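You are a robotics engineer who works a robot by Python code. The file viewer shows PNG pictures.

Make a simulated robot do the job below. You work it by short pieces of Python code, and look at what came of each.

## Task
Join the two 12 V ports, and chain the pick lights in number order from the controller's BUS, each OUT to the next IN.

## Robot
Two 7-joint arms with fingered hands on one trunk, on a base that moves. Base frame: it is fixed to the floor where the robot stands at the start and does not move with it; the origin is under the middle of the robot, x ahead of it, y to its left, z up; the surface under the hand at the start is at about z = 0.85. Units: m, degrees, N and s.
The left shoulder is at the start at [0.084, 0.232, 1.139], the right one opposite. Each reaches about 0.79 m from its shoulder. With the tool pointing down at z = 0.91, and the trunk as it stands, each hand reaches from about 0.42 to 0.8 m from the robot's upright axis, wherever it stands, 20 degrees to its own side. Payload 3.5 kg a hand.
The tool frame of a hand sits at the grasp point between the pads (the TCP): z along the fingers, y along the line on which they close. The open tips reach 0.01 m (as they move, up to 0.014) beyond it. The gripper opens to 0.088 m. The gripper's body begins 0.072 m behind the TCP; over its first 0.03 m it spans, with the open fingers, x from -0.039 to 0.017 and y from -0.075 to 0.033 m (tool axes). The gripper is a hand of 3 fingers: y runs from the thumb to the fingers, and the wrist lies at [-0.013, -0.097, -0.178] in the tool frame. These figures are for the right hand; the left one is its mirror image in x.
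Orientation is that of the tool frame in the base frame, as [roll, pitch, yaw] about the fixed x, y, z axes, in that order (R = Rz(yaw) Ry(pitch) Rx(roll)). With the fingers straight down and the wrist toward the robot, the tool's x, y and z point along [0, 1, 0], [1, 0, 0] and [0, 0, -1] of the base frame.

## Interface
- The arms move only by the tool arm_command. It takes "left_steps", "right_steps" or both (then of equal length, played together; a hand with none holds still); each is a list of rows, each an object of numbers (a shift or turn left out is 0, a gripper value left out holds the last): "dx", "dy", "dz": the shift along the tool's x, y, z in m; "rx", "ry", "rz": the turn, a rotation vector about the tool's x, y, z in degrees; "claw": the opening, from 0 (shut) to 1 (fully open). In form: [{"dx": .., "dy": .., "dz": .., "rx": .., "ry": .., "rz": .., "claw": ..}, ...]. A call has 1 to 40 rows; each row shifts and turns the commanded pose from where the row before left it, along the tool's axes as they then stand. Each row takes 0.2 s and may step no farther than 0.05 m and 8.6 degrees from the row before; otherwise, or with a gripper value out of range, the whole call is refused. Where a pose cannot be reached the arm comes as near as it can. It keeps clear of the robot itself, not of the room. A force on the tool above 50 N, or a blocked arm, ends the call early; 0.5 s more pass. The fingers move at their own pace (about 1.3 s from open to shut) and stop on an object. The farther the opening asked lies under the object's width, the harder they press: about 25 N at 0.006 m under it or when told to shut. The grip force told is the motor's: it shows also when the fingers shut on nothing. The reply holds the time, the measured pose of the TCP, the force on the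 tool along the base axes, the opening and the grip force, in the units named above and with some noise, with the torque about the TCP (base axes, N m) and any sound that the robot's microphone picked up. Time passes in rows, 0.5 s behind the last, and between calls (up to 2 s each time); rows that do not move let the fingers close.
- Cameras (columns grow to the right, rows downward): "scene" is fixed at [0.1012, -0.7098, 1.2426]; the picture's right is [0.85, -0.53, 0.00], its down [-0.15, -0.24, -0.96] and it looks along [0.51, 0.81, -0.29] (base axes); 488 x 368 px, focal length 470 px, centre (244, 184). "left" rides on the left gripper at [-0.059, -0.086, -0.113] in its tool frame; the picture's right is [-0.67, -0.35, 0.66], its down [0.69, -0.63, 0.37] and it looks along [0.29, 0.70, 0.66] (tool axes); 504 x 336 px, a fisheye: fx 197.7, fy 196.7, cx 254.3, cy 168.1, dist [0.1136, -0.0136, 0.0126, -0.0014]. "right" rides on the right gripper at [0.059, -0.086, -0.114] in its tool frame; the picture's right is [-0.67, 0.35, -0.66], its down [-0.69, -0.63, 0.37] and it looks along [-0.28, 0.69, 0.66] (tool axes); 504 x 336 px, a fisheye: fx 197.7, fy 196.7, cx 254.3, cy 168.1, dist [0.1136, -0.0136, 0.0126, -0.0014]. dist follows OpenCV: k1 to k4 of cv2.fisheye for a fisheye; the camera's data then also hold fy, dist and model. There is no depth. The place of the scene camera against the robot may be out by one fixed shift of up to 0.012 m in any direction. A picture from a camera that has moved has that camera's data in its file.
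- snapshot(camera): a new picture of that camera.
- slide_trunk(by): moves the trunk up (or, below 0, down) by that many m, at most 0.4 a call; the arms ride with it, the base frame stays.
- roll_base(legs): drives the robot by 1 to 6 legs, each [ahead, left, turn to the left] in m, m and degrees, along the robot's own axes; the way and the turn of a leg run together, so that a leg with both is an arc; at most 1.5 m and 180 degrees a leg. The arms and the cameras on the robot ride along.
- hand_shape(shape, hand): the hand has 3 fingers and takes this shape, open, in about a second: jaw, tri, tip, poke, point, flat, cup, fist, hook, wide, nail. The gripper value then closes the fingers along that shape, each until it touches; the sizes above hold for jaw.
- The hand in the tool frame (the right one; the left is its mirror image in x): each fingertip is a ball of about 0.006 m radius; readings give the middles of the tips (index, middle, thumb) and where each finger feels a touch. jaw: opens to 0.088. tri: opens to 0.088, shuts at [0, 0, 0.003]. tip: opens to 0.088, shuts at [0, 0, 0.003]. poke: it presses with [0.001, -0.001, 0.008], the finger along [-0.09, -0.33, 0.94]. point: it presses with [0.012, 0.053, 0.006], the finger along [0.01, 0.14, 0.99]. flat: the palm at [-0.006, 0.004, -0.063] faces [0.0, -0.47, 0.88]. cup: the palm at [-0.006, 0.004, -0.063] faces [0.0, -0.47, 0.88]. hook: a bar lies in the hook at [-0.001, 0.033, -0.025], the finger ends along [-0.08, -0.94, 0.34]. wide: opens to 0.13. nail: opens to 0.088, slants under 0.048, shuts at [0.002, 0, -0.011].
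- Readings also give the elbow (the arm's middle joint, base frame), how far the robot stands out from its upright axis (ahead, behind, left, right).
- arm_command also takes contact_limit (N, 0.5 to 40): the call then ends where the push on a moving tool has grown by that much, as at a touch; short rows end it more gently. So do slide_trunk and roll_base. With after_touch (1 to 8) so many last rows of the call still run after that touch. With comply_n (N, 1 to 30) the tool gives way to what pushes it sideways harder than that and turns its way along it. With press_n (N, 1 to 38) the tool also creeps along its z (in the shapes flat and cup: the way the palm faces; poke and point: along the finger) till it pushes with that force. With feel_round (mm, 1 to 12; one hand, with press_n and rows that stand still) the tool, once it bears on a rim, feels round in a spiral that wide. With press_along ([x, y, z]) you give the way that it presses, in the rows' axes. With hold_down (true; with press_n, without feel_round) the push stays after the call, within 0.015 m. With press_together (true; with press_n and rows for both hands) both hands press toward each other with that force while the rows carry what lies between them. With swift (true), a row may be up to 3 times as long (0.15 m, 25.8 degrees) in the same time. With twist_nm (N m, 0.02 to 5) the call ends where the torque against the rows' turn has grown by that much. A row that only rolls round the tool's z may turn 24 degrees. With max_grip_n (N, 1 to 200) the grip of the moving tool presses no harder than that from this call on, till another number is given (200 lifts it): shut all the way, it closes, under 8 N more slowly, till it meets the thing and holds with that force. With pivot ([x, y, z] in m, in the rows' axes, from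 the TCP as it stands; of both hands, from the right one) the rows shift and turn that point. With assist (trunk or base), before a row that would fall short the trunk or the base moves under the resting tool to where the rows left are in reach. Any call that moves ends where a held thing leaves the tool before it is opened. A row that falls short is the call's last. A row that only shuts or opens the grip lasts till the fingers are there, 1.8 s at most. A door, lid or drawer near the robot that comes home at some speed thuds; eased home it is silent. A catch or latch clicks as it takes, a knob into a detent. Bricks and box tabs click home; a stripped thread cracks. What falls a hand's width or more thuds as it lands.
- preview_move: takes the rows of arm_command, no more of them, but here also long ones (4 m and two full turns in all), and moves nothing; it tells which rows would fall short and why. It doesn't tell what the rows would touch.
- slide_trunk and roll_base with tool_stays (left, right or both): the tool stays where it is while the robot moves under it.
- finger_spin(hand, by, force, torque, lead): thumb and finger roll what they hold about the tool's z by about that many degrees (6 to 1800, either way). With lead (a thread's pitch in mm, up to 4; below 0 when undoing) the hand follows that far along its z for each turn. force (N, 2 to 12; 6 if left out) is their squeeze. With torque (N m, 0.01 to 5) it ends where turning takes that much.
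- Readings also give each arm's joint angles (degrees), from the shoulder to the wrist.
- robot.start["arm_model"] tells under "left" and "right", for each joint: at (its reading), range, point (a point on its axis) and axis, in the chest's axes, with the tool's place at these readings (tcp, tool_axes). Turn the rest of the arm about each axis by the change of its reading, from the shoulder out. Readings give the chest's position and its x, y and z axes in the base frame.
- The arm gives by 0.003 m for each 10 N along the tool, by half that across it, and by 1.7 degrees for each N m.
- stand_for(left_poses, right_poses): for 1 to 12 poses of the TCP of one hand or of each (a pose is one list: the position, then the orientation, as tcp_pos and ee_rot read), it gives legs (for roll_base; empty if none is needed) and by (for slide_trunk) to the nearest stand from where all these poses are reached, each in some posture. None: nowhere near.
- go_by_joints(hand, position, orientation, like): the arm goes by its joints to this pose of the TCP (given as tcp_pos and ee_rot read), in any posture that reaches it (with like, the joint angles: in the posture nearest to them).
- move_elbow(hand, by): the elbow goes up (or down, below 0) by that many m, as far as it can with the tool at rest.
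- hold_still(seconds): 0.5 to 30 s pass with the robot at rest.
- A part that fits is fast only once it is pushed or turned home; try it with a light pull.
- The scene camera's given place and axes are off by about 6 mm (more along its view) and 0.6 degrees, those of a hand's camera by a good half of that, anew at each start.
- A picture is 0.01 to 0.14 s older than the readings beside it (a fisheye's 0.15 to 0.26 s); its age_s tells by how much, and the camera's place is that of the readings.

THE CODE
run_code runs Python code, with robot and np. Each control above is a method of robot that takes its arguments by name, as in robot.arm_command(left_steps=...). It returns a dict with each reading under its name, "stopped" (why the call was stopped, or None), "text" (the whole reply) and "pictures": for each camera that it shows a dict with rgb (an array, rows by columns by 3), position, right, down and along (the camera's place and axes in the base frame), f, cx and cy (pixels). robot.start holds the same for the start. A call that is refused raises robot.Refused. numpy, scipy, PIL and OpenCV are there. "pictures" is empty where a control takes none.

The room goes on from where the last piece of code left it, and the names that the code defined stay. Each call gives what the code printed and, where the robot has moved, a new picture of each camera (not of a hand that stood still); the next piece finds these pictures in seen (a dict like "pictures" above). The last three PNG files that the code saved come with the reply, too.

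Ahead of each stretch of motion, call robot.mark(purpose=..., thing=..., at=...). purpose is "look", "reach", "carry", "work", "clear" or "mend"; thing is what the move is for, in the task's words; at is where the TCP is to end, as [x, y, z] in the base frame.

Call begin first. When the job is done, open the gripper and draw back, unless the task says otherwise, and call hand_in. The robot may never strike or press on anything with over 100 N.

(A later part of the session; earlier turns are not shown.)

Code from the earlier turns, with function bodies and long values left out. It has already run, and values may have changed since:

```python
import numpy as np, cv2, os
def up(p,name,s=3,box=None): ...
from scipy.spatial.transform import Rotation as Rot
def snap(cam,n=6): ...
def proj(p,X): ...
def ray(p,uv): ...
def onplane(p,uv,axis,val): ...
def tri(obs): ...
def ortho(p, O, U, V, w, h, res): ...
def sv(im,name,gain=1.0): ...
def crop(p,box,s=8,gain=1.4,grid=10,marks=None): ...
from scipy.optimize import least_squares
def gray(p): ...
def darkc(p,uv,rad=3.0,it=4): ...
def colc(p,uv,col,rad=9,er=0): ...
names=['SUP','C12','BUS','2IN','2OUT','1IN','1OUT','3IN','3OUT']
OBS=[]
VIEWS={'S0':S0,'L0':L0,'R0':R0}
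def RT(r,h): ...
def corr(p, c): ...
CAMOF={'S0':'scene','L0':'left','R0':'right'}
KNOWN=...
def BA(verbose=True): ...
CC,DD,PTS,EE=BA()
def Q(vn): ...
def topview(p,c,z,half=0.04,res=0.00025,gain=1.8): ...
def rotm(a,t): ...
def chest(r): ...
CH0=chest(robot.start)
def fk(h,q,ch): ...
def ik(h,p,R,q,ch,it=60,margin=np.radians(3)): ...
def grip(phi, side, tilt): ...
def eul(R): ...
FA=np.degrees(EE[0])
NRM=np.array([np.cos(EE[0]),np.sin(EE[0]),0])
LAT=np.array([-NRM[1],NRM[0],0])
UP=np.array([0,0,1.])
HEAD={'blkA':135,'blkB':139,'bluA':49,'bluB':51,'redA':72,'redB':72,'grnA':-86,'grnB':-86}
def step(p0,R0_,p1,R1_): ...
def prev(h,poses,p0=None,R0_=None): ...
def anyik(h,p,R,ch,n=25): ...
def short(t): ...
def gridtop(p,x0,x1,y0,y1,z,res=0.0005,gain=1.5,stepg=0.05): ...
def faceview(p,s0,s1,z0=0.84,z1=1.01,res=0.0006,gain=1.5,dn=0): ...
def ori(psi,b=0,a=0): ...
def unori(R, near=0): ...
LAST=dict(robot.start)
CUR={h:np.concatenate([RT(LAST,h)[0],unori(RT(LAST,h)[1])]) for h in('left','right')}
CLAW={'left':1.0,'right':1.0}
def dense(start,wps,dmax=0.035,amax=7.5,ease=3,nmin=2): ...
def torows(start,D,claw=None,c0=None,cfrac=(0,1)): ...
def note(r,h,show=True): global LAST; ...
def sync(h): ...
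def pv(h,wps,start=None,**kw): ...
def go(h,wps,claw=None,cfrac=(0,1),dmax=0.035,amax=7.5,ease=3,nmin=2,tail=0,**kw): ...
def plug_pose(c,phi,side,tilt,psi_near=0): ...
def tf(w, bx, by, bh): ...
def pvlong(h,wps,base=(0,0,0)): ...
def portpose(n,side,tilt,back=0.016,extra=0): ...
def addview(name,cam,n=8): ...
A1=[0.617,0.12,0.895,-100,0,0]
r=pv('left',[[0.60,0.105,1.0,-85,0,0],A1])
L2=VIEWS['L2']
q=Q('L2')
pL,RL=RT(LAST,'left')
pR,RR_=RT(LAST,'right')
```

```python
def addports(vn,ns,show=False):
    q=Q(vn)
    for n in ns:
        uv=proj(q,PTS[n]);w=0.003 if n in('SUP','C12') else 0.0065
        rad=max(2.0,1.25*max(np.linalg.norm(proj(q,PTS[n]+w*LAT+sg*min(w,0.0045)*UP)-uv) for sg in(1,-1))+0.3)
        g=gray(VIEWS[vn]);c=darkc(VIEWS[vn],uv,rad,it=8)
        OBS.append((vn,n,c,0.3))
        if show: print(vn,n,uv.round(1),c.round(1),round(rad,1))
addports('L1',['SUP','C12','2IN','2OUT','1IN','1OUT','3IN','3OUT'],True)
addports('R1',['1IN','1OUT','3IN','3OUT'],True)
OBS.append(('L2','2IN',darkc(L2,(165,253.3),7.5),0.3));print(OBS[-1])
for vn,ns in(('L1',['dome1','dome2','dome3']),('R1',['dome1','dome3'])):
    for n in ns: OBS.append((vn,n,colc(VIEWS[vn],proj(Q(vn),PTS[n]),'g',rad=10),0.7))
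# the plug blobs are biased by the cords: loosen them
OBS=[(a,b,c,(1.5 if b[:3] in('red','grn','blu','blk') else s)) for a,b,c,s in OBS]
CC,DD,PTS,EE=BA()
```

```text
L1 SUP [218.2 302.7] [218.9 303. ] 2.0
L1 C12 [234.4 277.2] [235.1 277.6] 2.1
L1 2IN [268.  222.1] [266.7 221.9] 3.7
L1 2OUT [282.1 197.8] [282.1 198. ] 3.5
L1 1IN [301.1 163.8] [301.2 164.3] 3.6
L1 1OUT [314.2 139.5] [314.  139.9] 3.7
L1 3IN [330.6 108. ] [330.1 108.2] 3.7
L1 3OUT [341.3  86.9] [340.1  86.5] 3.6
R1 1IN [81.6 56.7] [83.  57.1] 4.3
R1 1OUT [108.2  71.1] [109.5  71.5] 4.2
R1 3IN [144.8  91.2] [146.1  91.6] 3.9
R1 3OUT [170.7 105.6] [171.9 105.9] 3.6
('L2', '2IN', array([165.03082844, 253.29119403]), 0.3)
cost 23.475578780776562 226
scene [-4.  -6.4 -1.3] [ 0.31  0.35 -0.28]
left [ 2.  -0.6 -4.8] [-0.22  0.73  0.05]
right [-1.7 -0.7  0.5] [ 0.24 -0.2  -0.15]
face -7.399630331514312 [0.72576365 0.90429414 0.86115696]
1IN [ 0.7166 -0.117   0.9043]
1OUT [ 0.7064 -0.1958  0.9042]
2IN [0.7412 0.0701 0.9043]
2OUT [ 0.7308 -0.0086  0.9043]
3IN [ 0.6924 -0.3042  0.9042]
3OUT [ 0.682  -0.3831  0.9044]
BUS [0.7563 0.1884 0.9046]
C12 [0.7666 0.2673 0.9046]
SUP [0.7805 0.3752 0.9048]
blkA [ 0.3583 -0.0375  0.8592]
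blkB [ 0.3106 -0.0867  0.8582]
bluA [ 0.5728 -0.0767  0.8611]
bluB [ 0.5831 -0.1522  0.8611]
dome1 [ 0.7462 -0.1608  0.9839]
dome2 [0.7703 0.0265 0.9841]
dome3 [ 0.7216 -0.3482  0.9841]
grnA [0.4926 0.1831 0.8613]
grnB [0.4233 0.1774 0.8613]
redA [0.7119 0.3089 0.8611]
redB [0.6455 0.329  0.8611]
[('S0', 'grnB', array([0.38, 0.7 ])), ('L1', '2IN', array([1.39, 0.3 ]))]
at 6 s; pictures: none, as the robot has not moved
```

```python
from scipy.special import ndtr
from scipy.spatial import ConvexHull
PSF={'left':0.65,'right':1.2,'scene':0.55}
def cover(poly,UV,sg):
    poly=np.asarray(poly);e=np.roll(poly,-1,0)-poly
    ar=np.sum(poly[:,0]*e[:,1]-poly[:,1]*e[:,0]);n=np.stack([-e[:,1],e[:,0]],1)*np.sign(ar);ln=np.linalg.norm(n,axis=1);n=n/np.maximum(ln,1e-9)[:,None]
    d=UV@n.T-np.sum(n*poly,1)
    if len(poly)==4:
        F=ndtr(d/sg);return np.clip(F[:,0]+F[:,2]-1,0,1)*np.clip(F[:,1]+F[:,3]-1,0,1)
    return ndtr(d.min(1)/sg)
def roi(p,pts,pad):
    h=cv2.convexHull(np.asarray(pts,np.float32)*16).astype(np.int32);m=np.zeros(p['rgb'].shape[:2],np.uint8)
    cv2.fillConvexPoly(m,h,1,shift=4)
    if pad>0:m=cv2.dilate(m,cv2.getStructuringElement(cv2.MORPH_ELLIPSE,(2*pad+1,2*pad+1)))
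    return m>0
def linfit(cols,UV,I,w=None,deg=1):
    c=UV.mean(0);x=(UV-c)/10;tot=np.clip(np.sum(cols,0),0,1);bg=[np.ones(len(UV)),x[:,0],x[:,1]]+([x[:,0]**2,x[:,1]**2,x[:,0]*x[:,1]] if deg>1 else [])
    A=np.stack(list(cols)+[b*(1-tot) for b in bg],1)
    co=np.linalg.solve(A.T@A+1e-4*np.eye(A.shape[1]),A.T@I);return A@co-I,co
PW,PH,PD=0.0125,0.0085,0.006
def portpoly(c,n,k=1.0,wh=None):
    if n in('SUP','C12'):
        a=np.arange(16)*np.pi/8;r=(PD if wh is None else wh[0])/2*k;return c+r*(np.outer(np.cos(a),LAT)+np.outer(np.sin(a),UP))
    w,h=(PW,PH) if wh is None else wh
    return np.array([c+k*(sx*w/2*LAT+sz*h/2*UP) for sx,sz in((1,1),(-1,1),(-1,-1),(1,-1))])
def fitport(vn,n,free=False,init=None,mask=None):
    q=Q(vn);c=PTS[n];sg=PSF[CAMOF[vn]];d0=np.zeros(2) if init is None else np.array(init)-proj(q,c)
    for it in range(2):
        win=[proj(q,c+a*LAT+b*UP)+d0 for a in(-0.016,0.016) for b in(-0.014,0.009)]
        m=roi(q,win,1)
        if mask is not None: m&=~mask
        vv,uu=np.nonzero(m);UV=np.stack([uu,vv],1).astype(float);I=q['rgbf'][m]
        def f(x):
            wh=x[2:4]*1e-3 if free else None
            pp=proj(q,portpoly(c,n,wh=wh))+x[:2]
            tw=0.01 if n.endswith('IN') else 0.02
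            tx=proj(q,np.array([c+a*LAT+b*UP for a,b in((tw,0.012),(-tw,0.012),(-tw,0.025),(tw,0.025))]))+x[:2]
            return linfit([cover(pp,UV,sg),cover(tx,UV,sg)],UV,I)[0].ravel()
        x0=np.concatenate([d0,[PW*1e3 if n not in('SUP','C12') else PD*1e3,PH*1e3]]) if free else d0
        s=least_squares(f,x0);d0=s.x[:2]
    return proj(q,c)+d0,s.x,np.sqrt(np.mean(s.fun**2))
def setface():
    global FA,NRM,LAT
    FA=np.degrees(EE[0]);NRM=np.array([np.cos(EE[0]),np.sin(EE[0]),0]);LAT=np.array([-NRM[1],NRM[0],0])
setface()
print(fitport('L2','2IN',True),fitport('S0','3OUT',True),fitport('S0','3IN',True))
new=[]
for vn,n,uv,s in OBS:
    if n in names:
        c,x,e=fitport(vn,n);
        if np.linalg.norm(c-uv)>0.35: print(vn,n,(c-uv).round(2),round(e,1))
        new.append((vn,n,c,0.2 if n not in('SUP','C12') else 0.3))
    else: new.append((vn,n,uv,s))
OBS=new
CC,DD,PTS,EE=BA();setface()
```

```text
(array([165.0364659, 253.2383888]), array([ 0.02611509, -0.09381425, 12.98716059,  9.01494854]), np.float64(1.5473891892453673)) (array([470.15519316, 303.93534811]), array([-0.17478491, -0.0164119 , 12.77123073,  8.65951098]), np.float64(1.1395559108365336)) (array([427.1991973 , 279.43299917]), array([-0.04489296, -0.0283324 , 12.57784417,  8.61682976]), np.float64(1.2432081834343987))
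L1 2IN [1.68 0.64] 1.9
L1 1OUT [0.29 0.22] 2.9
L1 3IN [0.6  0.34] 2.8
L1 3OUT [1.13 0.98] 3.7
cost 11.651715036745246 226
scene [-4.6 -6.6 -0.8] [ 0.31  0.4  -0.24]
left [ 2.6 -0.1 -5.2] [-0.12  0.57  0.02]
right [-1.6 -0.8  0.5] [ 0.21 -0.24 -0.06]
face -7.4838223427312585 [0.72591593 0.90431397 0.8612225 ]
1IN [ 0.7168 -0.1169  0.9043]
1OUT [ 0.7065 -0.1956  0.9043]
2IN [0.7415 0.0704 0.9043]
2OUT [ 0.7312 -0.0084  0.9044]
3IN [ 0.6922 -0.304   0.9043]
3OUT [ 0.6818 -0.3828  0.9043]
BUS [0.7569 0.1886 0.9049]
C12 [0.7673 0.2678 0.9048]
SUP [0.7814 0.3754 0.9052]
blkA [ 0.3586 -0.0369  0.8592]
blkB [ 0.3108 -0.0861  0.8584]
bluA [ 0.573  -0.0763  0.8611]
bluB [ 0.5832 -0.1519  0.8611]
dome1 [ 0.7465 -0.1608  0.9841]
dome2 [0.7709 0.0266 0.9843]
dome3 [ 0.7217 -0.3481  0.9842]
grnA [0.493  0.1836 0.8613]
grnB [0.4236 0.1778 0.8614]
redA [0.7127 0.3095 0.8612]
redB [0.6463 0.3295 0.8612]
[('S0', 'grnB', array([0.34, 0.76]))]
at 6 s; pictures: none, as the robot has not moved
```

```python
def boxfaces(c,R,half):
    F=[]
    for k in range(3):
        a,b=(k+1)%3,(k+2)%3
        for s in(1,-1):
            F.append((s*R[:,k],np.array([c+s*half[k]*R[:,k]+i*half[a]*R[:,a]+j*half[b]*R[:,b] for i,j in((1,1),(-1,1),(-1,-1),(1,-1))])))
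    return F
def cylpts(c,R,x0,x1,r0,r1,n=10):
    a=np.arange(n)*2*np.pi/n;ring=np.outer(np.cos(a),R[:,1])+np.outer(np.sin(a),R[:,2])
    return np.vstack([c+x0*R[:,0]+r0*ring,c+x1*R[:,0]+r1*ring])
def hull2(P): return P[ConvexHull(P).vertices]
DIM={'rj':np.array([0.027,0.016,0.012,0.012,0.012,0.008]),'dc':np.array([0.026,0.012,0.012,0.009,0.0055,0.0055])}
def plugR(yaw,pitch=0,roll=0): return Rot.from_euler('ZYX',[yaw,pitch,roll],degrees=True).as_matrix()
def plugparts(q,c,R,dim,kind):
    L,W,H,tl,tw,th=dim;cam=q['position'];parts=[]
    body=[proj(q,f) for n,f in boxfaces(c,R,np.array([L,W,H])/2) if n@(cam-f.mean(0))>0]
    if kind=='rj': tip=[proj(q,f) for n,f in boxfaces(c+(L+tl)/2*R[:,0],R,np.array([tl,tw,th])/2) if n@(cam-f.mean(0))>0 and n@R[:,0]>-0.5]
    else: tip=[hull2(proj(q,cylpts(c,R,L/2,L/2+tl,tw/2,tw/2)))]
    boot=[hull2(proj(q,cylpts(c,R,-L/2,-L/2-0.012,0.0042,0.003)))];cord=[hull2(proj(q,cylpts(c,R,-L/2-0.012,-L/2-0.03,0.0022,0.0022)))]
    t=(cam-c)@R[:,0]
    return [tip,body,boot,cord] if t>L/2 else ([body,tip,boot,cord] if t>-L/2 else [boot,cord,body,tip])
def plugcols(q,c,R,dim,kind,UV,sg,shadow=None):
    cols=[];rem=np.ones(len(UV))
    for part in plugparts(q,c,R,dim,kind):
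        cs=[cover(f,UV,sg) for f in part];tot=np.sum(cs,0);k=1/np.maximum(tot,1)
        cols+=[x*k*rem for x in cs];rem=rem*(1-np.minimum(tot,1))
    return cols,rem
def plugres(q,cam,c,R,dim,kind,UV,I,ontable=True):
    sg=PSF[cam];cols,rem=plugcols(q,c,R,dim,kind,UV,sg)
    cen=UV.mean(0);x=(UV-cen)/15;bg=[np.ones(len(UV)),x[:,0],x[:,1],x[:,0]**2,x[:,1]**2,x[:,0]*x[:,1]]
    if ontable:
        L,W,H,tl,tw,th=dim;px=np.linalg.norm(proj(q,c+0.001*q['right'])-proj(q,c))
        fp=lambda x0,x1,w:proj(q,np.array([c+a*R[:,0]+b*R[:,1]-H/2*UP for a,b in((x0,w),(x1,w),(x1,-w),(x0,-w))]))
        bg+=[cover(fp(-L/2,L/2,W/2),UV,sg+2.5*px),cover(fp(-L/2,L/2+tl,W/2),UV,sg+6*px),cover(fp(L/2,L/2+tl,tw/2),UV,sg+2*px)]
    A=np.stack(cols+[b*rem for b in bg],1);co=np.linalg.solve(A.T@A+1e-3*np.eye(A.shape[1]),A.T@I)
    return (A@co-I)
def plugroi(q,c,R,dim,pad=3,mask=None):
    L,W,H,tl,tw,th=dim
    P=np.array([c+a*R[:,0]+b*R[:,1]+d*R[:,2] for a in(-L/2-0.008,L/2+tl) for b in(-W/2,W/2) for d in(-H/2,H/2)])
    m=roi(q,proj(q,P),pad)&(q['rgbf'].max(2)>3)
    if mask is not None:m&=~mask
    vv,uu=np.nonzero(m);return np.stack([uu,vv],1).astype(float),q['rgbf'][m]
def drawplug(vn,c,R,dim,kind,s=8,half=None,gain=1.7,extra=None,q=None):
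    q=Q(vn) if q is None else q;u=proj(q,c+0.004*R[:,0]);half=half or 32
    box=(int(u[0])-half,int(u[1])-half,int(u[0])+half,int(u[1])+half);im=crop(q,box,s=s,gain=gain,grid=0)
    parts=plugparts(q,c,R,dim,kind)
    for part in parts:
        for f in part:
            for a in f: cv2.circle(im,tuple(np.round((a-box[:2])*s).astype(int).tolist()),1,(255,0,255),-1)
    for f in (extra or []): cv2.polylines(im,[np.round((proj(q,f)-box[:2])*s).astype(np.int32)],True,(0,255,255),1)
    return im
def fitplug(vns,c,yaw,kind,freez=False,freedim=False,masks={},shift=False):
    c=np.array(c,float);dim=DIM[kind].copy();qs={v:Q(v) for v in vns};sh=np.zeros((len(vns),2))
    for it in range(3):
        data={v:plugroi(qs[v],c,plugR(yaw),dim,mask=masks.get(v)) for v in vns}
        def un(x):
            return c+1e-3*np.array([x[0],x[1],x[2] if freez else 0]),yaw+x[3],(dim+1e-3*x[4:10] if freedim else dim)
        def f(x):
            cc,yy,dd=un(x);r=[]
            for i,v in enumerate(vns):
                d=x[10+2*i:12+2*i]+sh[i] if shift else np.zeros(2)
                r.append(plugres(qs[v],CAMOF[v],cc,plugR(yy),dd,kind,data[v][0]-d,data[v][1]).ravel()/6)
                if shift:r.append(d/0.08)
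            return np.concatenate(r+[x*0.05])
        s=least_squares(f,np.zeros(10+2*len(vns)),diff_step=None,x_scale=1,loss='soft_l1',max_nfev=25)
        c,yaw,dim=un(s.x);sh=sh+s.x[10:].reshape(-1,2)
    return c,yaw,dim,sh
ims=[]
for n in('grnA','grnB'):
    c,yaw,dim,sh=fitplug(['L2','L0','L1','S0'],PTS[n]+[0,-0.002,0],-86,'rj',True,True,shift=True);print(n,c.round(4),round(yaw,1),(dim*1e3).round(1),sh.round(2).tolist())
    ims.append(np.hstack([drawplug('L2',c,plugR(yaw),dim,'rj',s=6,half=40),drawplug('L1',c,plugR(yaw),dim,'rj',s=12,half=20),drawplug('S0',c,plugR(yaw),dim,'rj',s=20,half=12)]))
sv(np.vstack(ims),'a.png')
```

```text
grnA [0.4944 0.1809 0.8584] -88.4 [27.4 14.1 11.4 11.2  8.8  4.7] [[-0.24, -0.0], [0.02, 0.3], [0.04, 0.8], [-0.21, -1.33]]
grnB [0.4254 0.1752 0.8584] -84.2 [27.2 14.1 12.8 11.7 11.3  7.7] [[-0.43, 0.06], [-0.03, 0.27], [0.17, 0.82], [-0.08, -0.7]]
at 6 s; pictures: a.png
```

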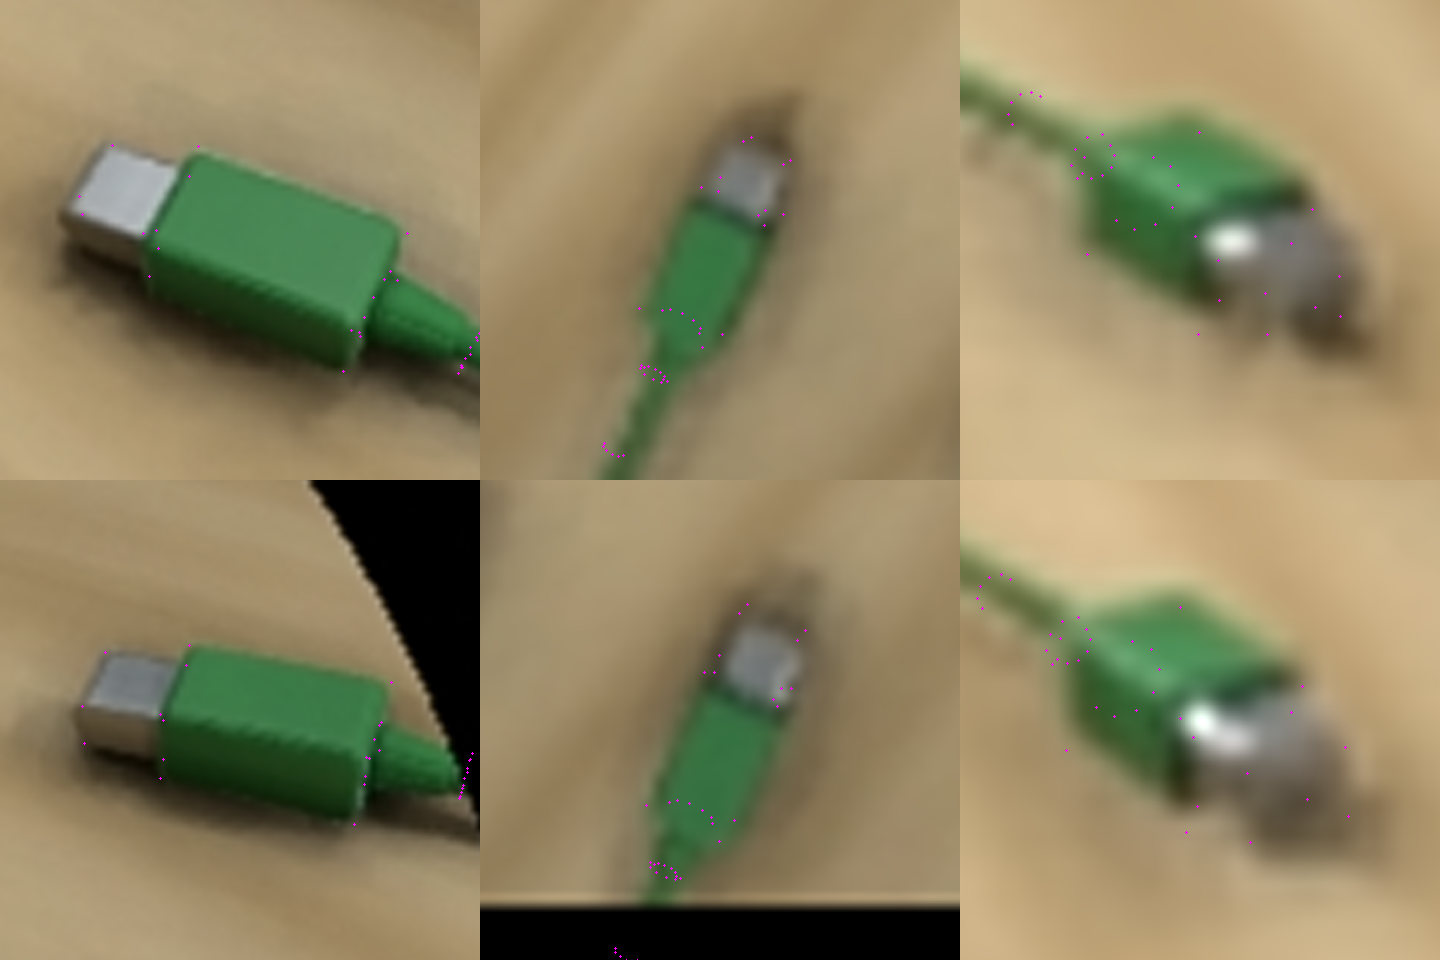

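```python
DIM['rj']=np.array([0.0272,0.0143,0.0125,0.0118,0.0116,0.008])
def fitplug2d(vn,c,yaw,kind,mask=None,freeyaw=True,d0=None):
    q=Q(vn);d=np.zeros(2) if d0 is None else np.array(d0,float);dim=DIM[kind]
    for it in range(3):
        qq=dict(q);qq['cx']=q['cx']+d[0];qq['cy']=q['cy']+d[1]
        UV,I=plugroi(qq,c,plugR(yaw),dim,mask=mask)
        f=lambda x:np.concatenate([plugres(qq,CAMOF[vn],c,plugR(yaw+x[2]),dim,kind,UV-x[:2],I).ravel()/6,[x[2]*(0.3 if freeyaw else 50)]])
        s=least_squares(f,np.zeros(3),loss='soft_l1',max_nfev=20);d=d+s.x[:2];yaw=yaw+s.x[2]
    return proj(q,c)+d,yaw,np.sqrt(np.mean(s.fun**2))*6
HEAD.update(grnA=-86,grnB=-85)
PTS['blkA']=PTS['blkA']+[-0.002,0.002,0];PTS['blkB']=PTS['blkB']+[-0.001,0.001,0]
vis={'grnA':['S0','L0','L1','L2','R0'],'grnB':['S0','L0','L1','L2'],'bluA':['S0','L0','L1','L2','R0','R1'],'bluB':['S0','L0','L1','L2','R0','R1'],'redA':['S0','L0','L1','R0'],'redB':['S0','L0','L1','R0'],'blkA':['S0','L0','L1','R0','L2'],'blkB':['S0','L1','R0']}
OBS=[o for o in OBS if o[1] not in vis]
for n in vis:
    ys=[]
    for vn in vis[n]:
        uv,yaw,e=fitplug2d(vn,PTS[n],HEAD[n],'dc' if n[:3]=='blk' else 'rj');ys.append((vn,round(float(yaw),1),(uv-proj(Q(vn),PTS[n])).round(1).tolist()))
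        OBS.append((vn,n,uv,0.35))
    print(n,ys)
CC,DD,PTS,EE=BA();setface()
```

```text
grnA [('S0', -82.4, [1.0, 0.8]), ('L0', -83.5, [0.4, -0.7]), ('L1', -83.8, [0.4, -0.9]), ('L2', -86.8, [-4.6, 2.9]), ('R0', -84.2, [1.7, 1.4])]
grnB [('S0', -82.9, [1.2, 0.8]), ('L0', -83.6, [0.3, -0.8]), ('L1', -84.9, [0.3, -0.9]), ('L2', -85.1, [-4.5, 3.3])]
bluA [('S0', 48.4, [0.5, 0.2]), ('L0', 48.1, [-0.7, 0.7]), ('L1', 48.1, [-0.2, 0.6]), ('L2', 45.9, [0.6, 2.0]), ('R0', 48.0, [-0.0, -0.5]), ('R1', 50.3, [-0.3, -0.1])]
bluB [('S0', 49.0, [0.3, 0.2]), ('L0', 45.9, [-0.2, 0.5]), ('L1', 45.7, [-0.4, 0.5]), ('L2', 45.2, [0.8, 1.6]), ('R0', 48.6, [-0.1, -0.3]), ('R1', 48.7, [-0.1, 0.1])]
redA [('S0', 72.4, [-0.3, 0.1]), ('L0', 68.3, [-0.5, 0.2]), ('L1', 70.2, [-0.1, 0.2]), ('R0', 73.6, [0.1, 0.2])]
redB [('S0', 73.1, [-0.4, -0.0]), ('L0', 71.0, [-0.5, 0.5]), ('L1', 73.3, [-0.1, 0.6]), ('R0', 73.4, [0.3, 0.2])]
blkA [('S0', 138.1, [0.4, -0.7]), ('L0', 139.2, [0.1, 1.5]), ('L1', 139.2, [0.5, 1.9]), ('R0', 137.7, [-1.3, 0.1]), ('L2', 142.1, [0.6, 0.7])]
blkB [('S0', 137.9, [1.2, -1.2]), ('L1', 138.8, [0.5, 0.8]), ('R0', 139.9, [-0.4, 0.2])]
cost 24.481657655813024 256
scene [-8.4 -6.4 -7.6] [ 0.18  0.63 -0.31]
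left [ 4.5  0.3 -4.5] [-0.06  0.5  -0.06]
right [-0.5 -0.7  1.6] [ 0.11 -0.25 -0.12]
face -7.435142749509853 [0.72762949 0.90156082 0.85659341]
1IN [ 0.7183 -0.1185  0.9016]
1OUT [ 0.708  -0.1975  0.9015]
2IN [0.7428 0.0693 0.9016]
2OUT [ 0.7326 -0.0096  0.9016]
3IN [ 0.6938 -0.3064  0.9015]
3OUT [ 0.6835 -0.3857  0.9015]
BUS [0.7584 0.188  0.9019]
C12 [0.7687 0.2674 0.9019]
SUP [0.7827 0.3753 0.9021]
blkA [ 0.3553 -0.0342  0.8566]
blkB [ 0.3091 -0.0858  0.8567]
bluA [ 0.5748 -0.0765  0.8567]
bluB [ 0.5848 -0.1528  0.8567]
dome1 [ 0.748  -0.1625  0.982 ]
dome2 [0.7722 0.0255 0.9821]
dome3 [ 0.7235 -0.3506  0.9822]
grnA [0.4943 0.1811 0.8562]
grnB [0.4246 0.1751 0.8566]
redA [0.7149 0.3108 0.8567]
redB [0.6477 0.3314 0.8566]
[('S0', 'known', array([1.31, 0.23]))]
at 6 s; pictures: none, as the robot has not moved
```

```python
robot.mark(purpose="work",thing="red cable: slide it clear of the 12 V ports",at=[0.630,-0.027,0.862])
r=go('left',[[0.614,0.119,0.856,-100,0,0]],dmax=0.004,ease=1,contact_limit=2.0)
print(LAST['left_fingertips'])
zt=LAST['left_tcp_pos'][2];print('touch z',zt,r['stopped'])
if r['stopped'] and zt<0.866:
    r=go('left',[[0.615,0.105,zt+0.0009,-100,0,0],[0.630,-0.027,zt+0.0009,-100,0,0]],dmax=0.018)
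    addview('L3','left');addview('S3','scene')
    sv(crop(VIEWS['S3'],(180,170,360,310),s=7),'a.png')
```

```text
left t 8.8 stopped stopped in row 10 (left hand): the force on the tool changed by as much as was asked; the commanded pose now lies on the row's line, as far along as the tool got 
 pos [0.6136 0.1191 0.8601] ori [-99.8   0.    0. ] F [-0.2, -0.3, -0.1] T [-0.01, 0.02, 0.01] open 0.0302 grip 0.0 
 q [46.5, 89.5, -51.1, 88.4, 149.0, -68.3, -56.3] elbow [0.4116, 0.3703, 1.1215] chest [0.0237, -0.0137, 1.1195]
left joints allow a turn about the tool's z of: [70.0, -40.0] |stopped in row 10 (left hand): the force on the tool changed by as much as was asked; the commanded pose now lies on the row's line, as far along as the tool got
[[-0.0047, 0.0208, 0.0027], [0.009, 0.0215, 0.0033], [-0.0003, -0.0209, 0.0019]]
touch z 0.8601 stopped in row 10 (left hand): the force on the tool changed by as much as was asked; the commanded pose now lies on the row's line, as far along as the tool got
left t 12.1 stopped None 
 pos [ 0.6275 -0.0271  0.8612] ori [-1.003e+02  1.000e-01  0.000e+00] F [0.6, -1.3, 1.4] T [-0.02, -0.03, 0.06] open 0.0312 grip 0.1 
 q [62.9, 69.6, -56.1, 81.4, 133.1, -69.3, -37.4] elbow [0.465, 0.2806, 1.0812] chest [0.0236, -0.0142, 1.1195]
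left joints allow a turn about the tool's z of: [80.0, -140.0]
at 12 s; pictures: scene, left, a.png
```

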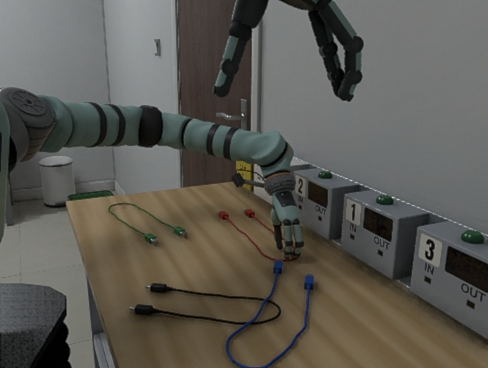

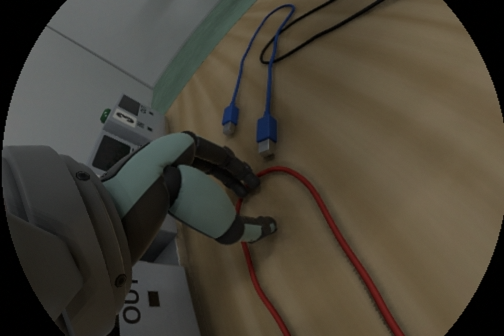

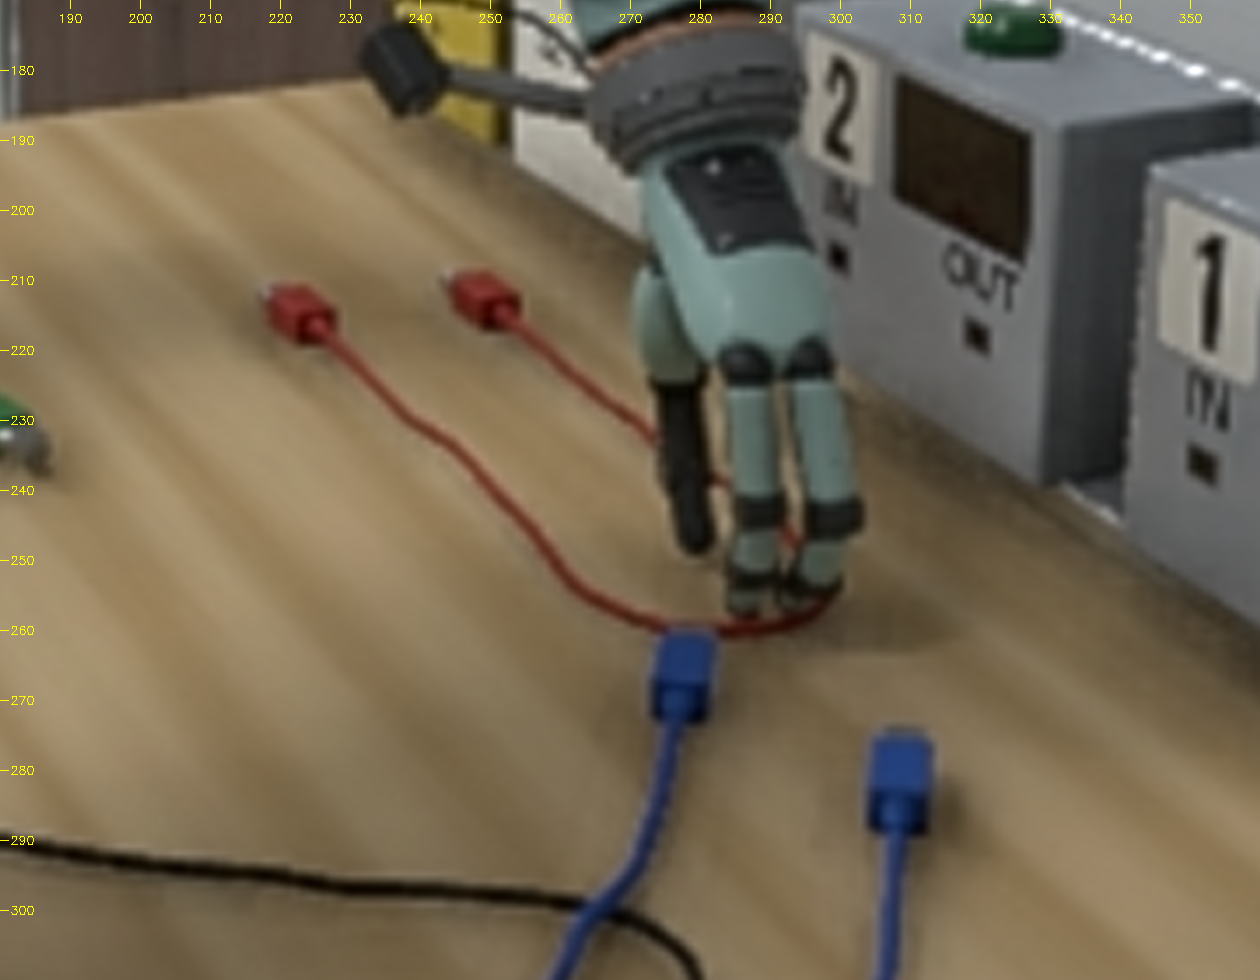

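```python
import inspect
# red has moved: keep its old observations under old names
OBS=[(a,(b+'0' if b[:3]=='red' else b),c,s) for a,b,c,s in OBS]
for n in('redA','redB'): PTS[n+'0']=PTS.pop(n)
def BA(verbose=True,full=False):
    pts=sorted({o[1] for o in OBS});X0=[PTS[n] if n in PTS else tri([(Q(o[0]),o[2]) for o in OBS if o[1]==n])[0] for n in pts]
    cams=['scene','left','right'];used=sorted({o[0] for o in OBS}|{k[0] for k in KNOWN});vs=[v for v in used if CAMOF[v]!='scene']
    byv={v:[o for o in OBS if o[0]==v] for v in used}
    idx={v:np.array([pts.index(o[1]) for o in byv[v]],int) for v in used};uvs={v:np.array([o[2] for o in byv[v]]).reshape(-1,2) for v in used};sgs={v:np.array([o[3] for o in byv[v]]) for v in used}
    def unpack(x):
        C={c:x[6*i:6*i+6] for i,c in enumerate(cams)};k=18
        D={v:x[k+6*i:k+6*i+6] for i,v in enumerate(vs)};k+=6*len(vs)
        P=x[k:k+3*len(pts)].reshape(-1,3);k+=3*len(pts)
        return C,D,P,x[k:]
    ip=[pts.index(n) for n in names];irj=[i for i,n in enumerate(pts) if n[:3] in('red','grn','blu')]
    def res(x,det=False):
        C,D,P,e=unpack(x);r=[];out=[]
        Qs={v:corr(VIEWS[v],C[CAMOF[v]]+(D[v] if v in D else 0)) for v in used}
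        for v in used:
            if len(idx[v])==0: continue
            d=proj(Qs[v],P[idx[v]])-uvs[v];r.append((d/sgs[v][:,None]).ravel())
            if det: out+=[(v,o[1],dd.round(1).tolist()) for o,dd in zip(byv[v],d)]
        for vn,X,uv,s in KNOWN:
            d=proj(Qs[vn],X)-uv;r.append(d/s);out.append((vn,'known',d.round(1).tolist()))
        r+=[C['scene'][:3]/np.array([.007,.007,.009]),C['scene'][3:]/np.radians(0.5)]
        for c in('left','right'): r+=[C[c][:3]/.0035,C[c][3:]/np.radians(0.35)]
        for v in vs: r+=[D[v][:3]/.0005,D[v][3:]/np.radians(0.1)]
        nrm=np.array([np.cos(e[0]),np.sin(e[0]),0])
        r+=[(P[ip]@nrm-e[1])/0.0003,(P[ip,2]-e[2])/0.0002,(P[irj,2]-e[3])/0.0003,[(e[3]-0.8565)/0.0007]]
        return out if det else np.concatenate(r)
    x0=np.concatenate([np.concatenate([CC[c] for c in cams])]+[DD.get(v,np.zeros(6)) for v in vs]+[np.ravel(X0),EE])
    s=least_squares(res,x0,x_scale=1e-3,loss='soft_l1',f_scale=2,max_nfev=30)
    C,D,P,e=unpack(s.x);P=dict(zip(pts,P))
    if verbose:
        print('cost',round(s.cost,1),len(s.fun),{c:((C[c][:3]*1000).round(1).tolist(),np.degrees(C[c][3:]).round(2).tolist()) for c in C})
        print('face',np.degrees(e[0]).round(2),e[1:].round(4),{n:P[n].round(4).tolist() for n in (P if full else names)})
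        print([o for o in res(s.x,True) if np.abs(o[2]).max()>0.7])
    return C,D,P,e
def obsport(vn,n,sig=0.25,**k):
    c,x,e=fitport(vn,n,**k);print(vn,n,c.round(1),'off',(c-proj(Q(vn),PTS[n])).round(2),'rms',round(e,1));OBS.append((vn,n,c,sig))
def obsplug(vn,n,sig=0.35,**k):
    uv,yaw,e=fitplug2d(vn,PTS[n],HEAD[n],'dc' if n[:3]=='blk' else 'rj',**k);print(vn,n,uv.round(1),'off',(uv-proj(Q(vn),PTS[n])).round(2),'yaw',round(yaw,1),'rms',round(e,1));OBS.append((vn,n,uv,sig));return yaw
HEAD.update(bluA=48,bluB=48,blkA=138.5,blkB=138.5,grnA=-85,grnB=-84.5)
obsport('L3','2OUT');obsport('L3','3IN',0.4);obsport('L3','3OUT',0.4);obsplug('L3','bluA');obsplug('L3','bluB')
CC,DD,PTS,EE=BA(full=True);setface()
sv(np.hstack([drawplug('L3',PTS[n],plugR(HEAD[n]),DIM['rj'],'rj',gain=2.2) for n in('bluA','bluB')]),'a.png')
gB=plug_pose(np.array([*PTS['blkB'][:2],0.861]),138.5,1,15,-130)
sync('left')
pv('left',[CUR['left']+[0,0.004,0.03,0,0,0],[0.50,-0.05,0.95,-115,-8,0],gB+[0.01,-0.008,0.045,0,0,0],gB])
```

```text
L3 2OUT [153.2 298.4] off [1.26 1.88] rms 2.9
L3 3IN [149.3 128.7] off [0.32 1.05] rms 1.9
L3 3OUT [150.7 113. ] off [0.25 0.96] rms 1.9
L3 bluA [266.7 130.4] off [0.69 2.49] yaw 47.7 rms 5.0
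L3 bluB [230.5 116.1] off [0.59 2.28] yaw 47.3 rms 4.5
cost 25.3 275 {'scene': ([-7.3, -6.4, -8.0], [0.18, 0.58, -0.39]), 'left': ([4.1, -0.3, -4.7], [-0.13, 0.47, -0.11]), 'right': ([0.1, -1.1, 2.1], [0.17, -0.28, -0.18])}
face -7.37 [0.7284 0.9016 0.8563] {'1IN': [0.7192, -0.1182, 0.9016], '1OUT': [0.709, -0.1973, 0.9016], '2IN': [0.7434, 0.0697, 0.9016], '2OUT': [0.7333, -0.0093, 0.9016], '3IN': [0.6949, -0.3063, 0.9016], '3OUT': [0.6847, -0.3856, 0.9016], 'BUS': [0.7589, 0.1887, 0.9016], 'C12': [0.7692, 0.2682, 0.9016], 'SUP': [0.7832, 0.3765, 0.9016], 'blkA': [0.3557, -0.0346, 0.8563], 'blkB': [0.3095, -0.0863, 0.8564], 'bluA': [0.5756, -0.0764, 0.8563], 'bluB': [0.5859, -0.1527, 0.8563], 'dome1': [0.7489, -0.1622, 0.9821], 'dome2': [0.7729, 0.026, 0.9821], 'dome3': [0.7246, -0.3505, 0.9824], 'grnA': [0.4944, 0.1812, 0.8562], 'grnB': [0.4246, 0.175, 0.8564], 'redA0': [0.7152, 0.3116, 0.8563], 'redB0': [0.6479, 0.3321, 0.8563]}
[('S0', 'known', [1.1, 0.3])]
preview 15 rows: every row is in reach
at 12 s; pictures: scene, a.png
```

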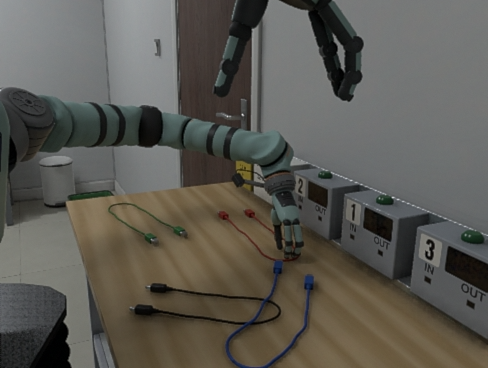

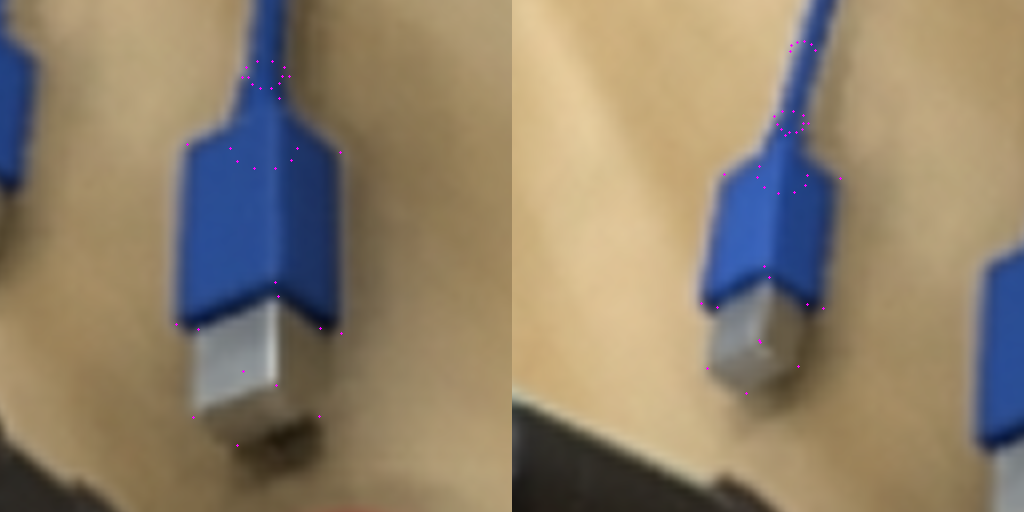

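```python
ps=[robot.snapshot(camera='left')['pictures']['left'] for i in range(4)]
print([p['position'].tolist() for p in ps],[p['along'].tolist() for p in ps],VIEWS['L3']['position'])
print({v:(np.round(d[:3]*1e3,1).tolist(),np.degrees(d[3:]).round(2).tolist()) for v,d in DD.items()})
robot.mark(purpose="reach",thing="black 12 V cable, first plug",at=list(map(float,gB[:3])))
go('left',[CUR['left']+[0,0.004,0.03,0,0,0],[0.50,-0.05,0.95,-115,-8,0],gB+[0.003,-0.002,0.04,0,0,0]],claw=0.36)
addview('L4','left');addview('S4','scene');print(LAST['left_fingertips'],CUR['left'].round(4))
sv(np.hstack([drawplug('L4',PTS[n],plugR(HEAD[n]),DIM['dc'],'dc',gain=3,half=40) for n in('blkA','blkB')]),'a.png')
```

```text
[[0.5862, 0.0681, 0.9744], [0.5862, 0.0681, 0.9744], [0.5862, 0.0681, 0.9744], [0.5862, 0.0681, 0.9744]] [[0.1576, -0.7337, -0.6608], [0.1576, -0.7337, -0.6608], [0.1576, -0.7337, -0.6608], [0.1576, -0.7337, -0.6608]] [0.5862 0.0681 0.9744]
{'L0': ([0.2, 0.3, -0.0], [-0.17, 0.09, -0.0]), 'L1': ([0.1, -0.4, 0.3], [0.13, -0.04, -0.01]), 'L2': ([0.1, 0.8, -0.2], [-0.06, 0.02, -0.01]), 'L3': ([-0.3, -0.7, -0.2], [0.07, -0.03, 0.01]), 'R0': ([0.1, 0.0, 0.1], [-0.03, -0.0, 0.0]), 'R1': ([-0.1, -0.1, -0.0], [0.04, -0.02, -0.02])}
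left t 15.3 stopped None 
 pos [ 0.3136 -0.0872  0.9013] ori [-1.312e+02 -1.520e+01  1.000e-01] F [0.0, 0.0, 0.1] T [0.01, 0.01, -0.01] open 0.0324 grip 0.0 
 q [72.9, 61.9, -65.8, 125.9, 129.3, -70.3, -6.9] elbow [0.4857, 0.2244, 1.0869] chest [0.0218, -0.0135, 1.12]
left joints allow a turn about the tool's z of: [50.0, -50.0]
[[-0.006, 0.022, 0.0028], [0.0086, 0.0222, 0.0032], [0.0006, -0.0214, 0.0017]] [ 3.125e-01 -8.830e-02  9.010e-01 -1.315e+02 -1.500e+01  0.000e+00]
at 15 s; pictures: scene, left, a.png
```

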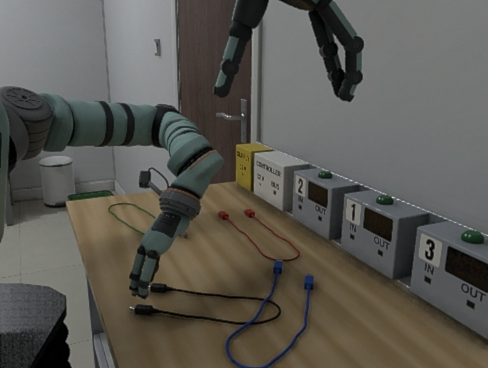

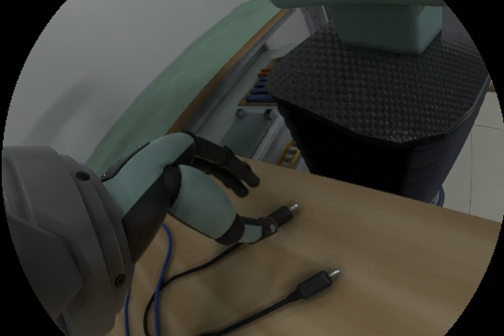

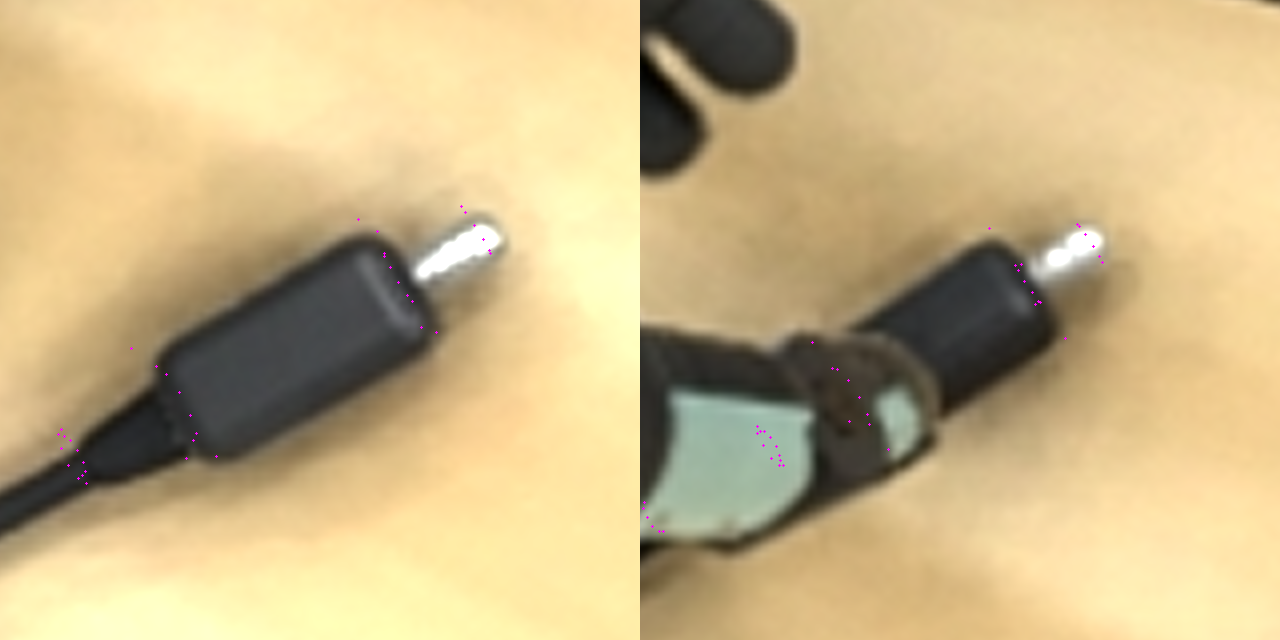

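```python
c,yaw,dim,sh=fitplug(['L4','L1','S0'],PTS['blkA'],138.5,'dc',False,True,shift=True);print(c.round(4),yaw,(dim*1e3).round(1),sh.round(2))
im1=drawplug('L4',c,plugR(yaw),dim,'dc',gain=3,half=40)
DIM['dc']=np.array([0.025,0.0115,0.0115,0.0095,0.0055,0.0055])
def handmask(vn,refs,thr=7,dil=2):
    # pixels that look the same in views taken elsewhere with a like opening belong to the hand
    pass
def polymask(P):
    m=np.zeros((336,504),np.uint8);cv2.fillPoly(m,[np.array(P,np.int32)],1);return m>0
TH=polymask([(200,200),(240,211),(262,214),(274,215),(280,222),(280,231),(262,241),(235,247),(200,240)])
yA=obsplug('L4','blkA');yB=obsplug('L4','blkB',mask=TH)
CC,DD,PTS,EE=BA();setface();print(PTS['blkA'],PTS['blkB'])
sv(np.hstack([drawplug('L4',PTS[n],plugR(y),DIM['dc'],'dc',gain=3,half=40) for n,y in(('blkA',yA),('blkB',yB))]),'a.png')
```

```text
[ 0.3554 -0.0328  0.8563] 139.37730920330827 [25.1 11.6 11.5  9.   1.2  5.5] [[ 0.03  0.01]
 [ 0.2  -0.26]
 [ 0.55  0.25]]
L4 blkA [314.9 284. ] off [2.16 0.31] yaw 139.8 rms 9.4
L4 blkB [279.4 216.9] off [ 2.06 -0.63] yaw 141.1 rms 7.1
cost 27.2 285 {'scene': ([-9.0, -6.6, -8.0], [0.18, 0.7, -0.35]), 'left': ([3.6, 0.3, -4.7], [-0.05, 0.48, -0.02]), 'right': ([0.0, -1.6, 1.7], [0.07, -0.26, -0.12])}
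face -7.5 [0.7286 0.9016 0.8563] {'SUP': [0.7845, 0.3764, 0.9016], 'C12': [0.7702, 0.2681, 0.9016], 'BUS': [0.7598, 0.1886, 0.9016], '2IN': [0.744, 0.0696, 0.9016], '2OUT': [0.7337, -0.0094, 0.9016], '1IN': [0.7193, -0.1184, 0.9016], '1OUT': [0.7089, -0.1975, 0.9016], '3IN': [0.6946, -0.3065, 0.9016], '3OUT': [0.6842, -0.3859, 0.9016]}
[('S0', 'known', [1.3, 0.4])]
[ 0.35598684 -0.03377664  0.85627835] [ 0.30927705 -0.08537327  0.85637009]
at 15 s; pictures: a.png
```

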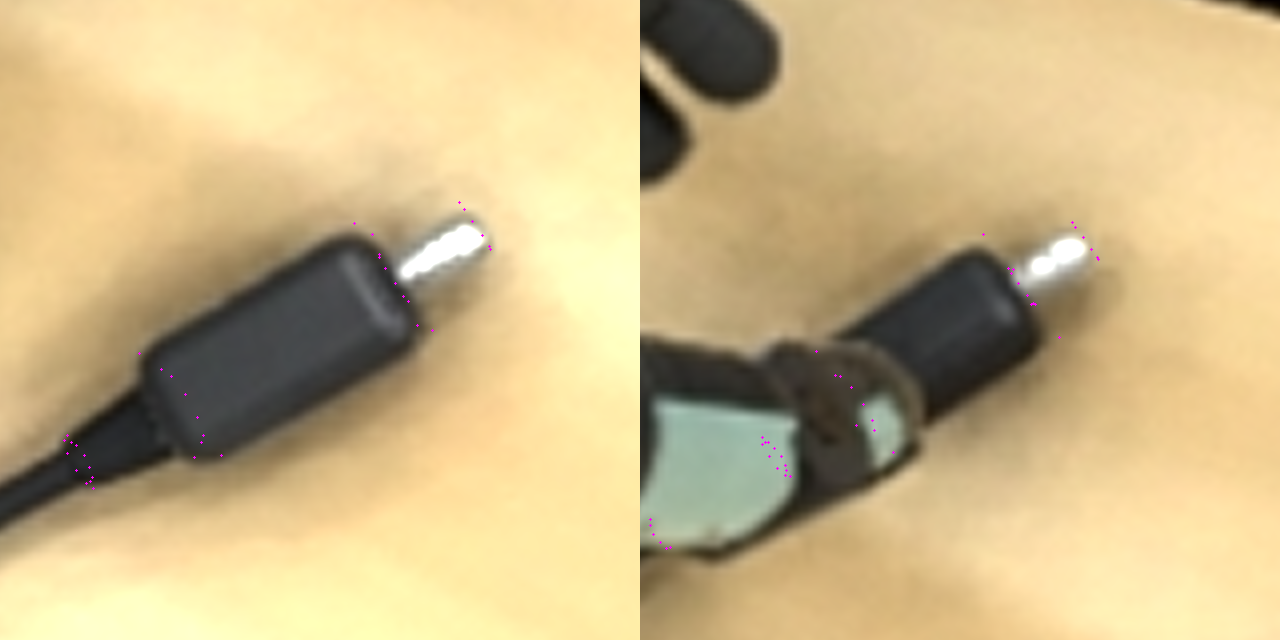

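```python
def hv(phi): return np.array([np.cos(np.radians(phi)),np.sin(np.radians(phi)),0])
def shut(h='left',claw=0.0,**k):
    r=robot.arm_command(**{h+'_steps':[{'claw':claw}]},**k);CLAW[h]=claw;note(r,h);print(LAST[h+'_fingertips']);return r
sync('left')
c=PTS['blkB']-0.0015*hv(139.5);gB=plug_pose(np.array([c[0],c[1],0.8612]),139.5,1,13,-130)
r=go('left',[gB+[0,0,0.02,0,0,0],gB],dmax=0.005,ease=1,contact_limit=2.5)
if LAST['left_tcp_pos'][2]<0.8645:
    shut()
    addview('L5','left');addview('S5','scene')
    sv(np.hstack([drawplug('L5',PTS['blkB'],plugR(139.5),DIM['dc'],'dc',gain=3,half=40),drawplug('S5',PTS['blkB'],plugR(139.5),DIM['dc'],'dc',gain=3,half=32,s=10)]),'a.png')
```

```text
left t 17.9 stopped stopped in row 9 (left hand): the force on the tool changed by as much as was asked; the commanded pose now lies on the row's line, as far along as the tool got 
 pos [ 0.3097 -0.0877  0.8626] ori [-130.8  -13.    -0.4] F [-0.6, -0.6, 3.0] T [-0.08, 0.0, 0.02] open 0.0316 grip 0.0 
 q [67.6, 60.2, -67.5, 125.9, 120.0, -66.5, -8.6] elbow [0.4789, 0.2296, 1.0598] chest [0.0215, -0.0136, 1.1201]
left_touch: [-, [0.0126, 0.0204, 0.0101], -] |left joints allow a turn about the tool's z of: [80.0, -50.0] |stopped in row 9 (left hand): the force on the tool changed by as much as was asked; the commanded pose now lies on the row's line, as far along as the tool got
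left t 19.4 stopped None 
 pos [ 0.3097 -0.0874  0.8622] ori [-130.8  -13.    -0.2] F [-0.7, -0.8, 2.2] T [-0.02, 0.01, 0.0] open 0.0091 grip 25.2 
 q [67.6, 60.2, -67.5, 125.9, 119.9, -66.5, -8.5] elbow [0.4789, 0.2296, 1.0598] chest [0.0215, -0.0135, 1.12]
left_mean force: [-0.67, -0.88, 2.55] |left_touch: [[-0.0049, 0.004, 0.0027], [0.0104, 0.0054, 0.004], [0.0007, -0.0108, 0.0021]] |left joints allow a turn about the tool's z of: [80.0, -50.0]
[[-0.0048, 0.0067, 0.0037], [0.0088, 0.0076, 0.0025], [0.0002, -0.0143, 0.0019]]
at 20 s; pictures: scene, left, a.png
```

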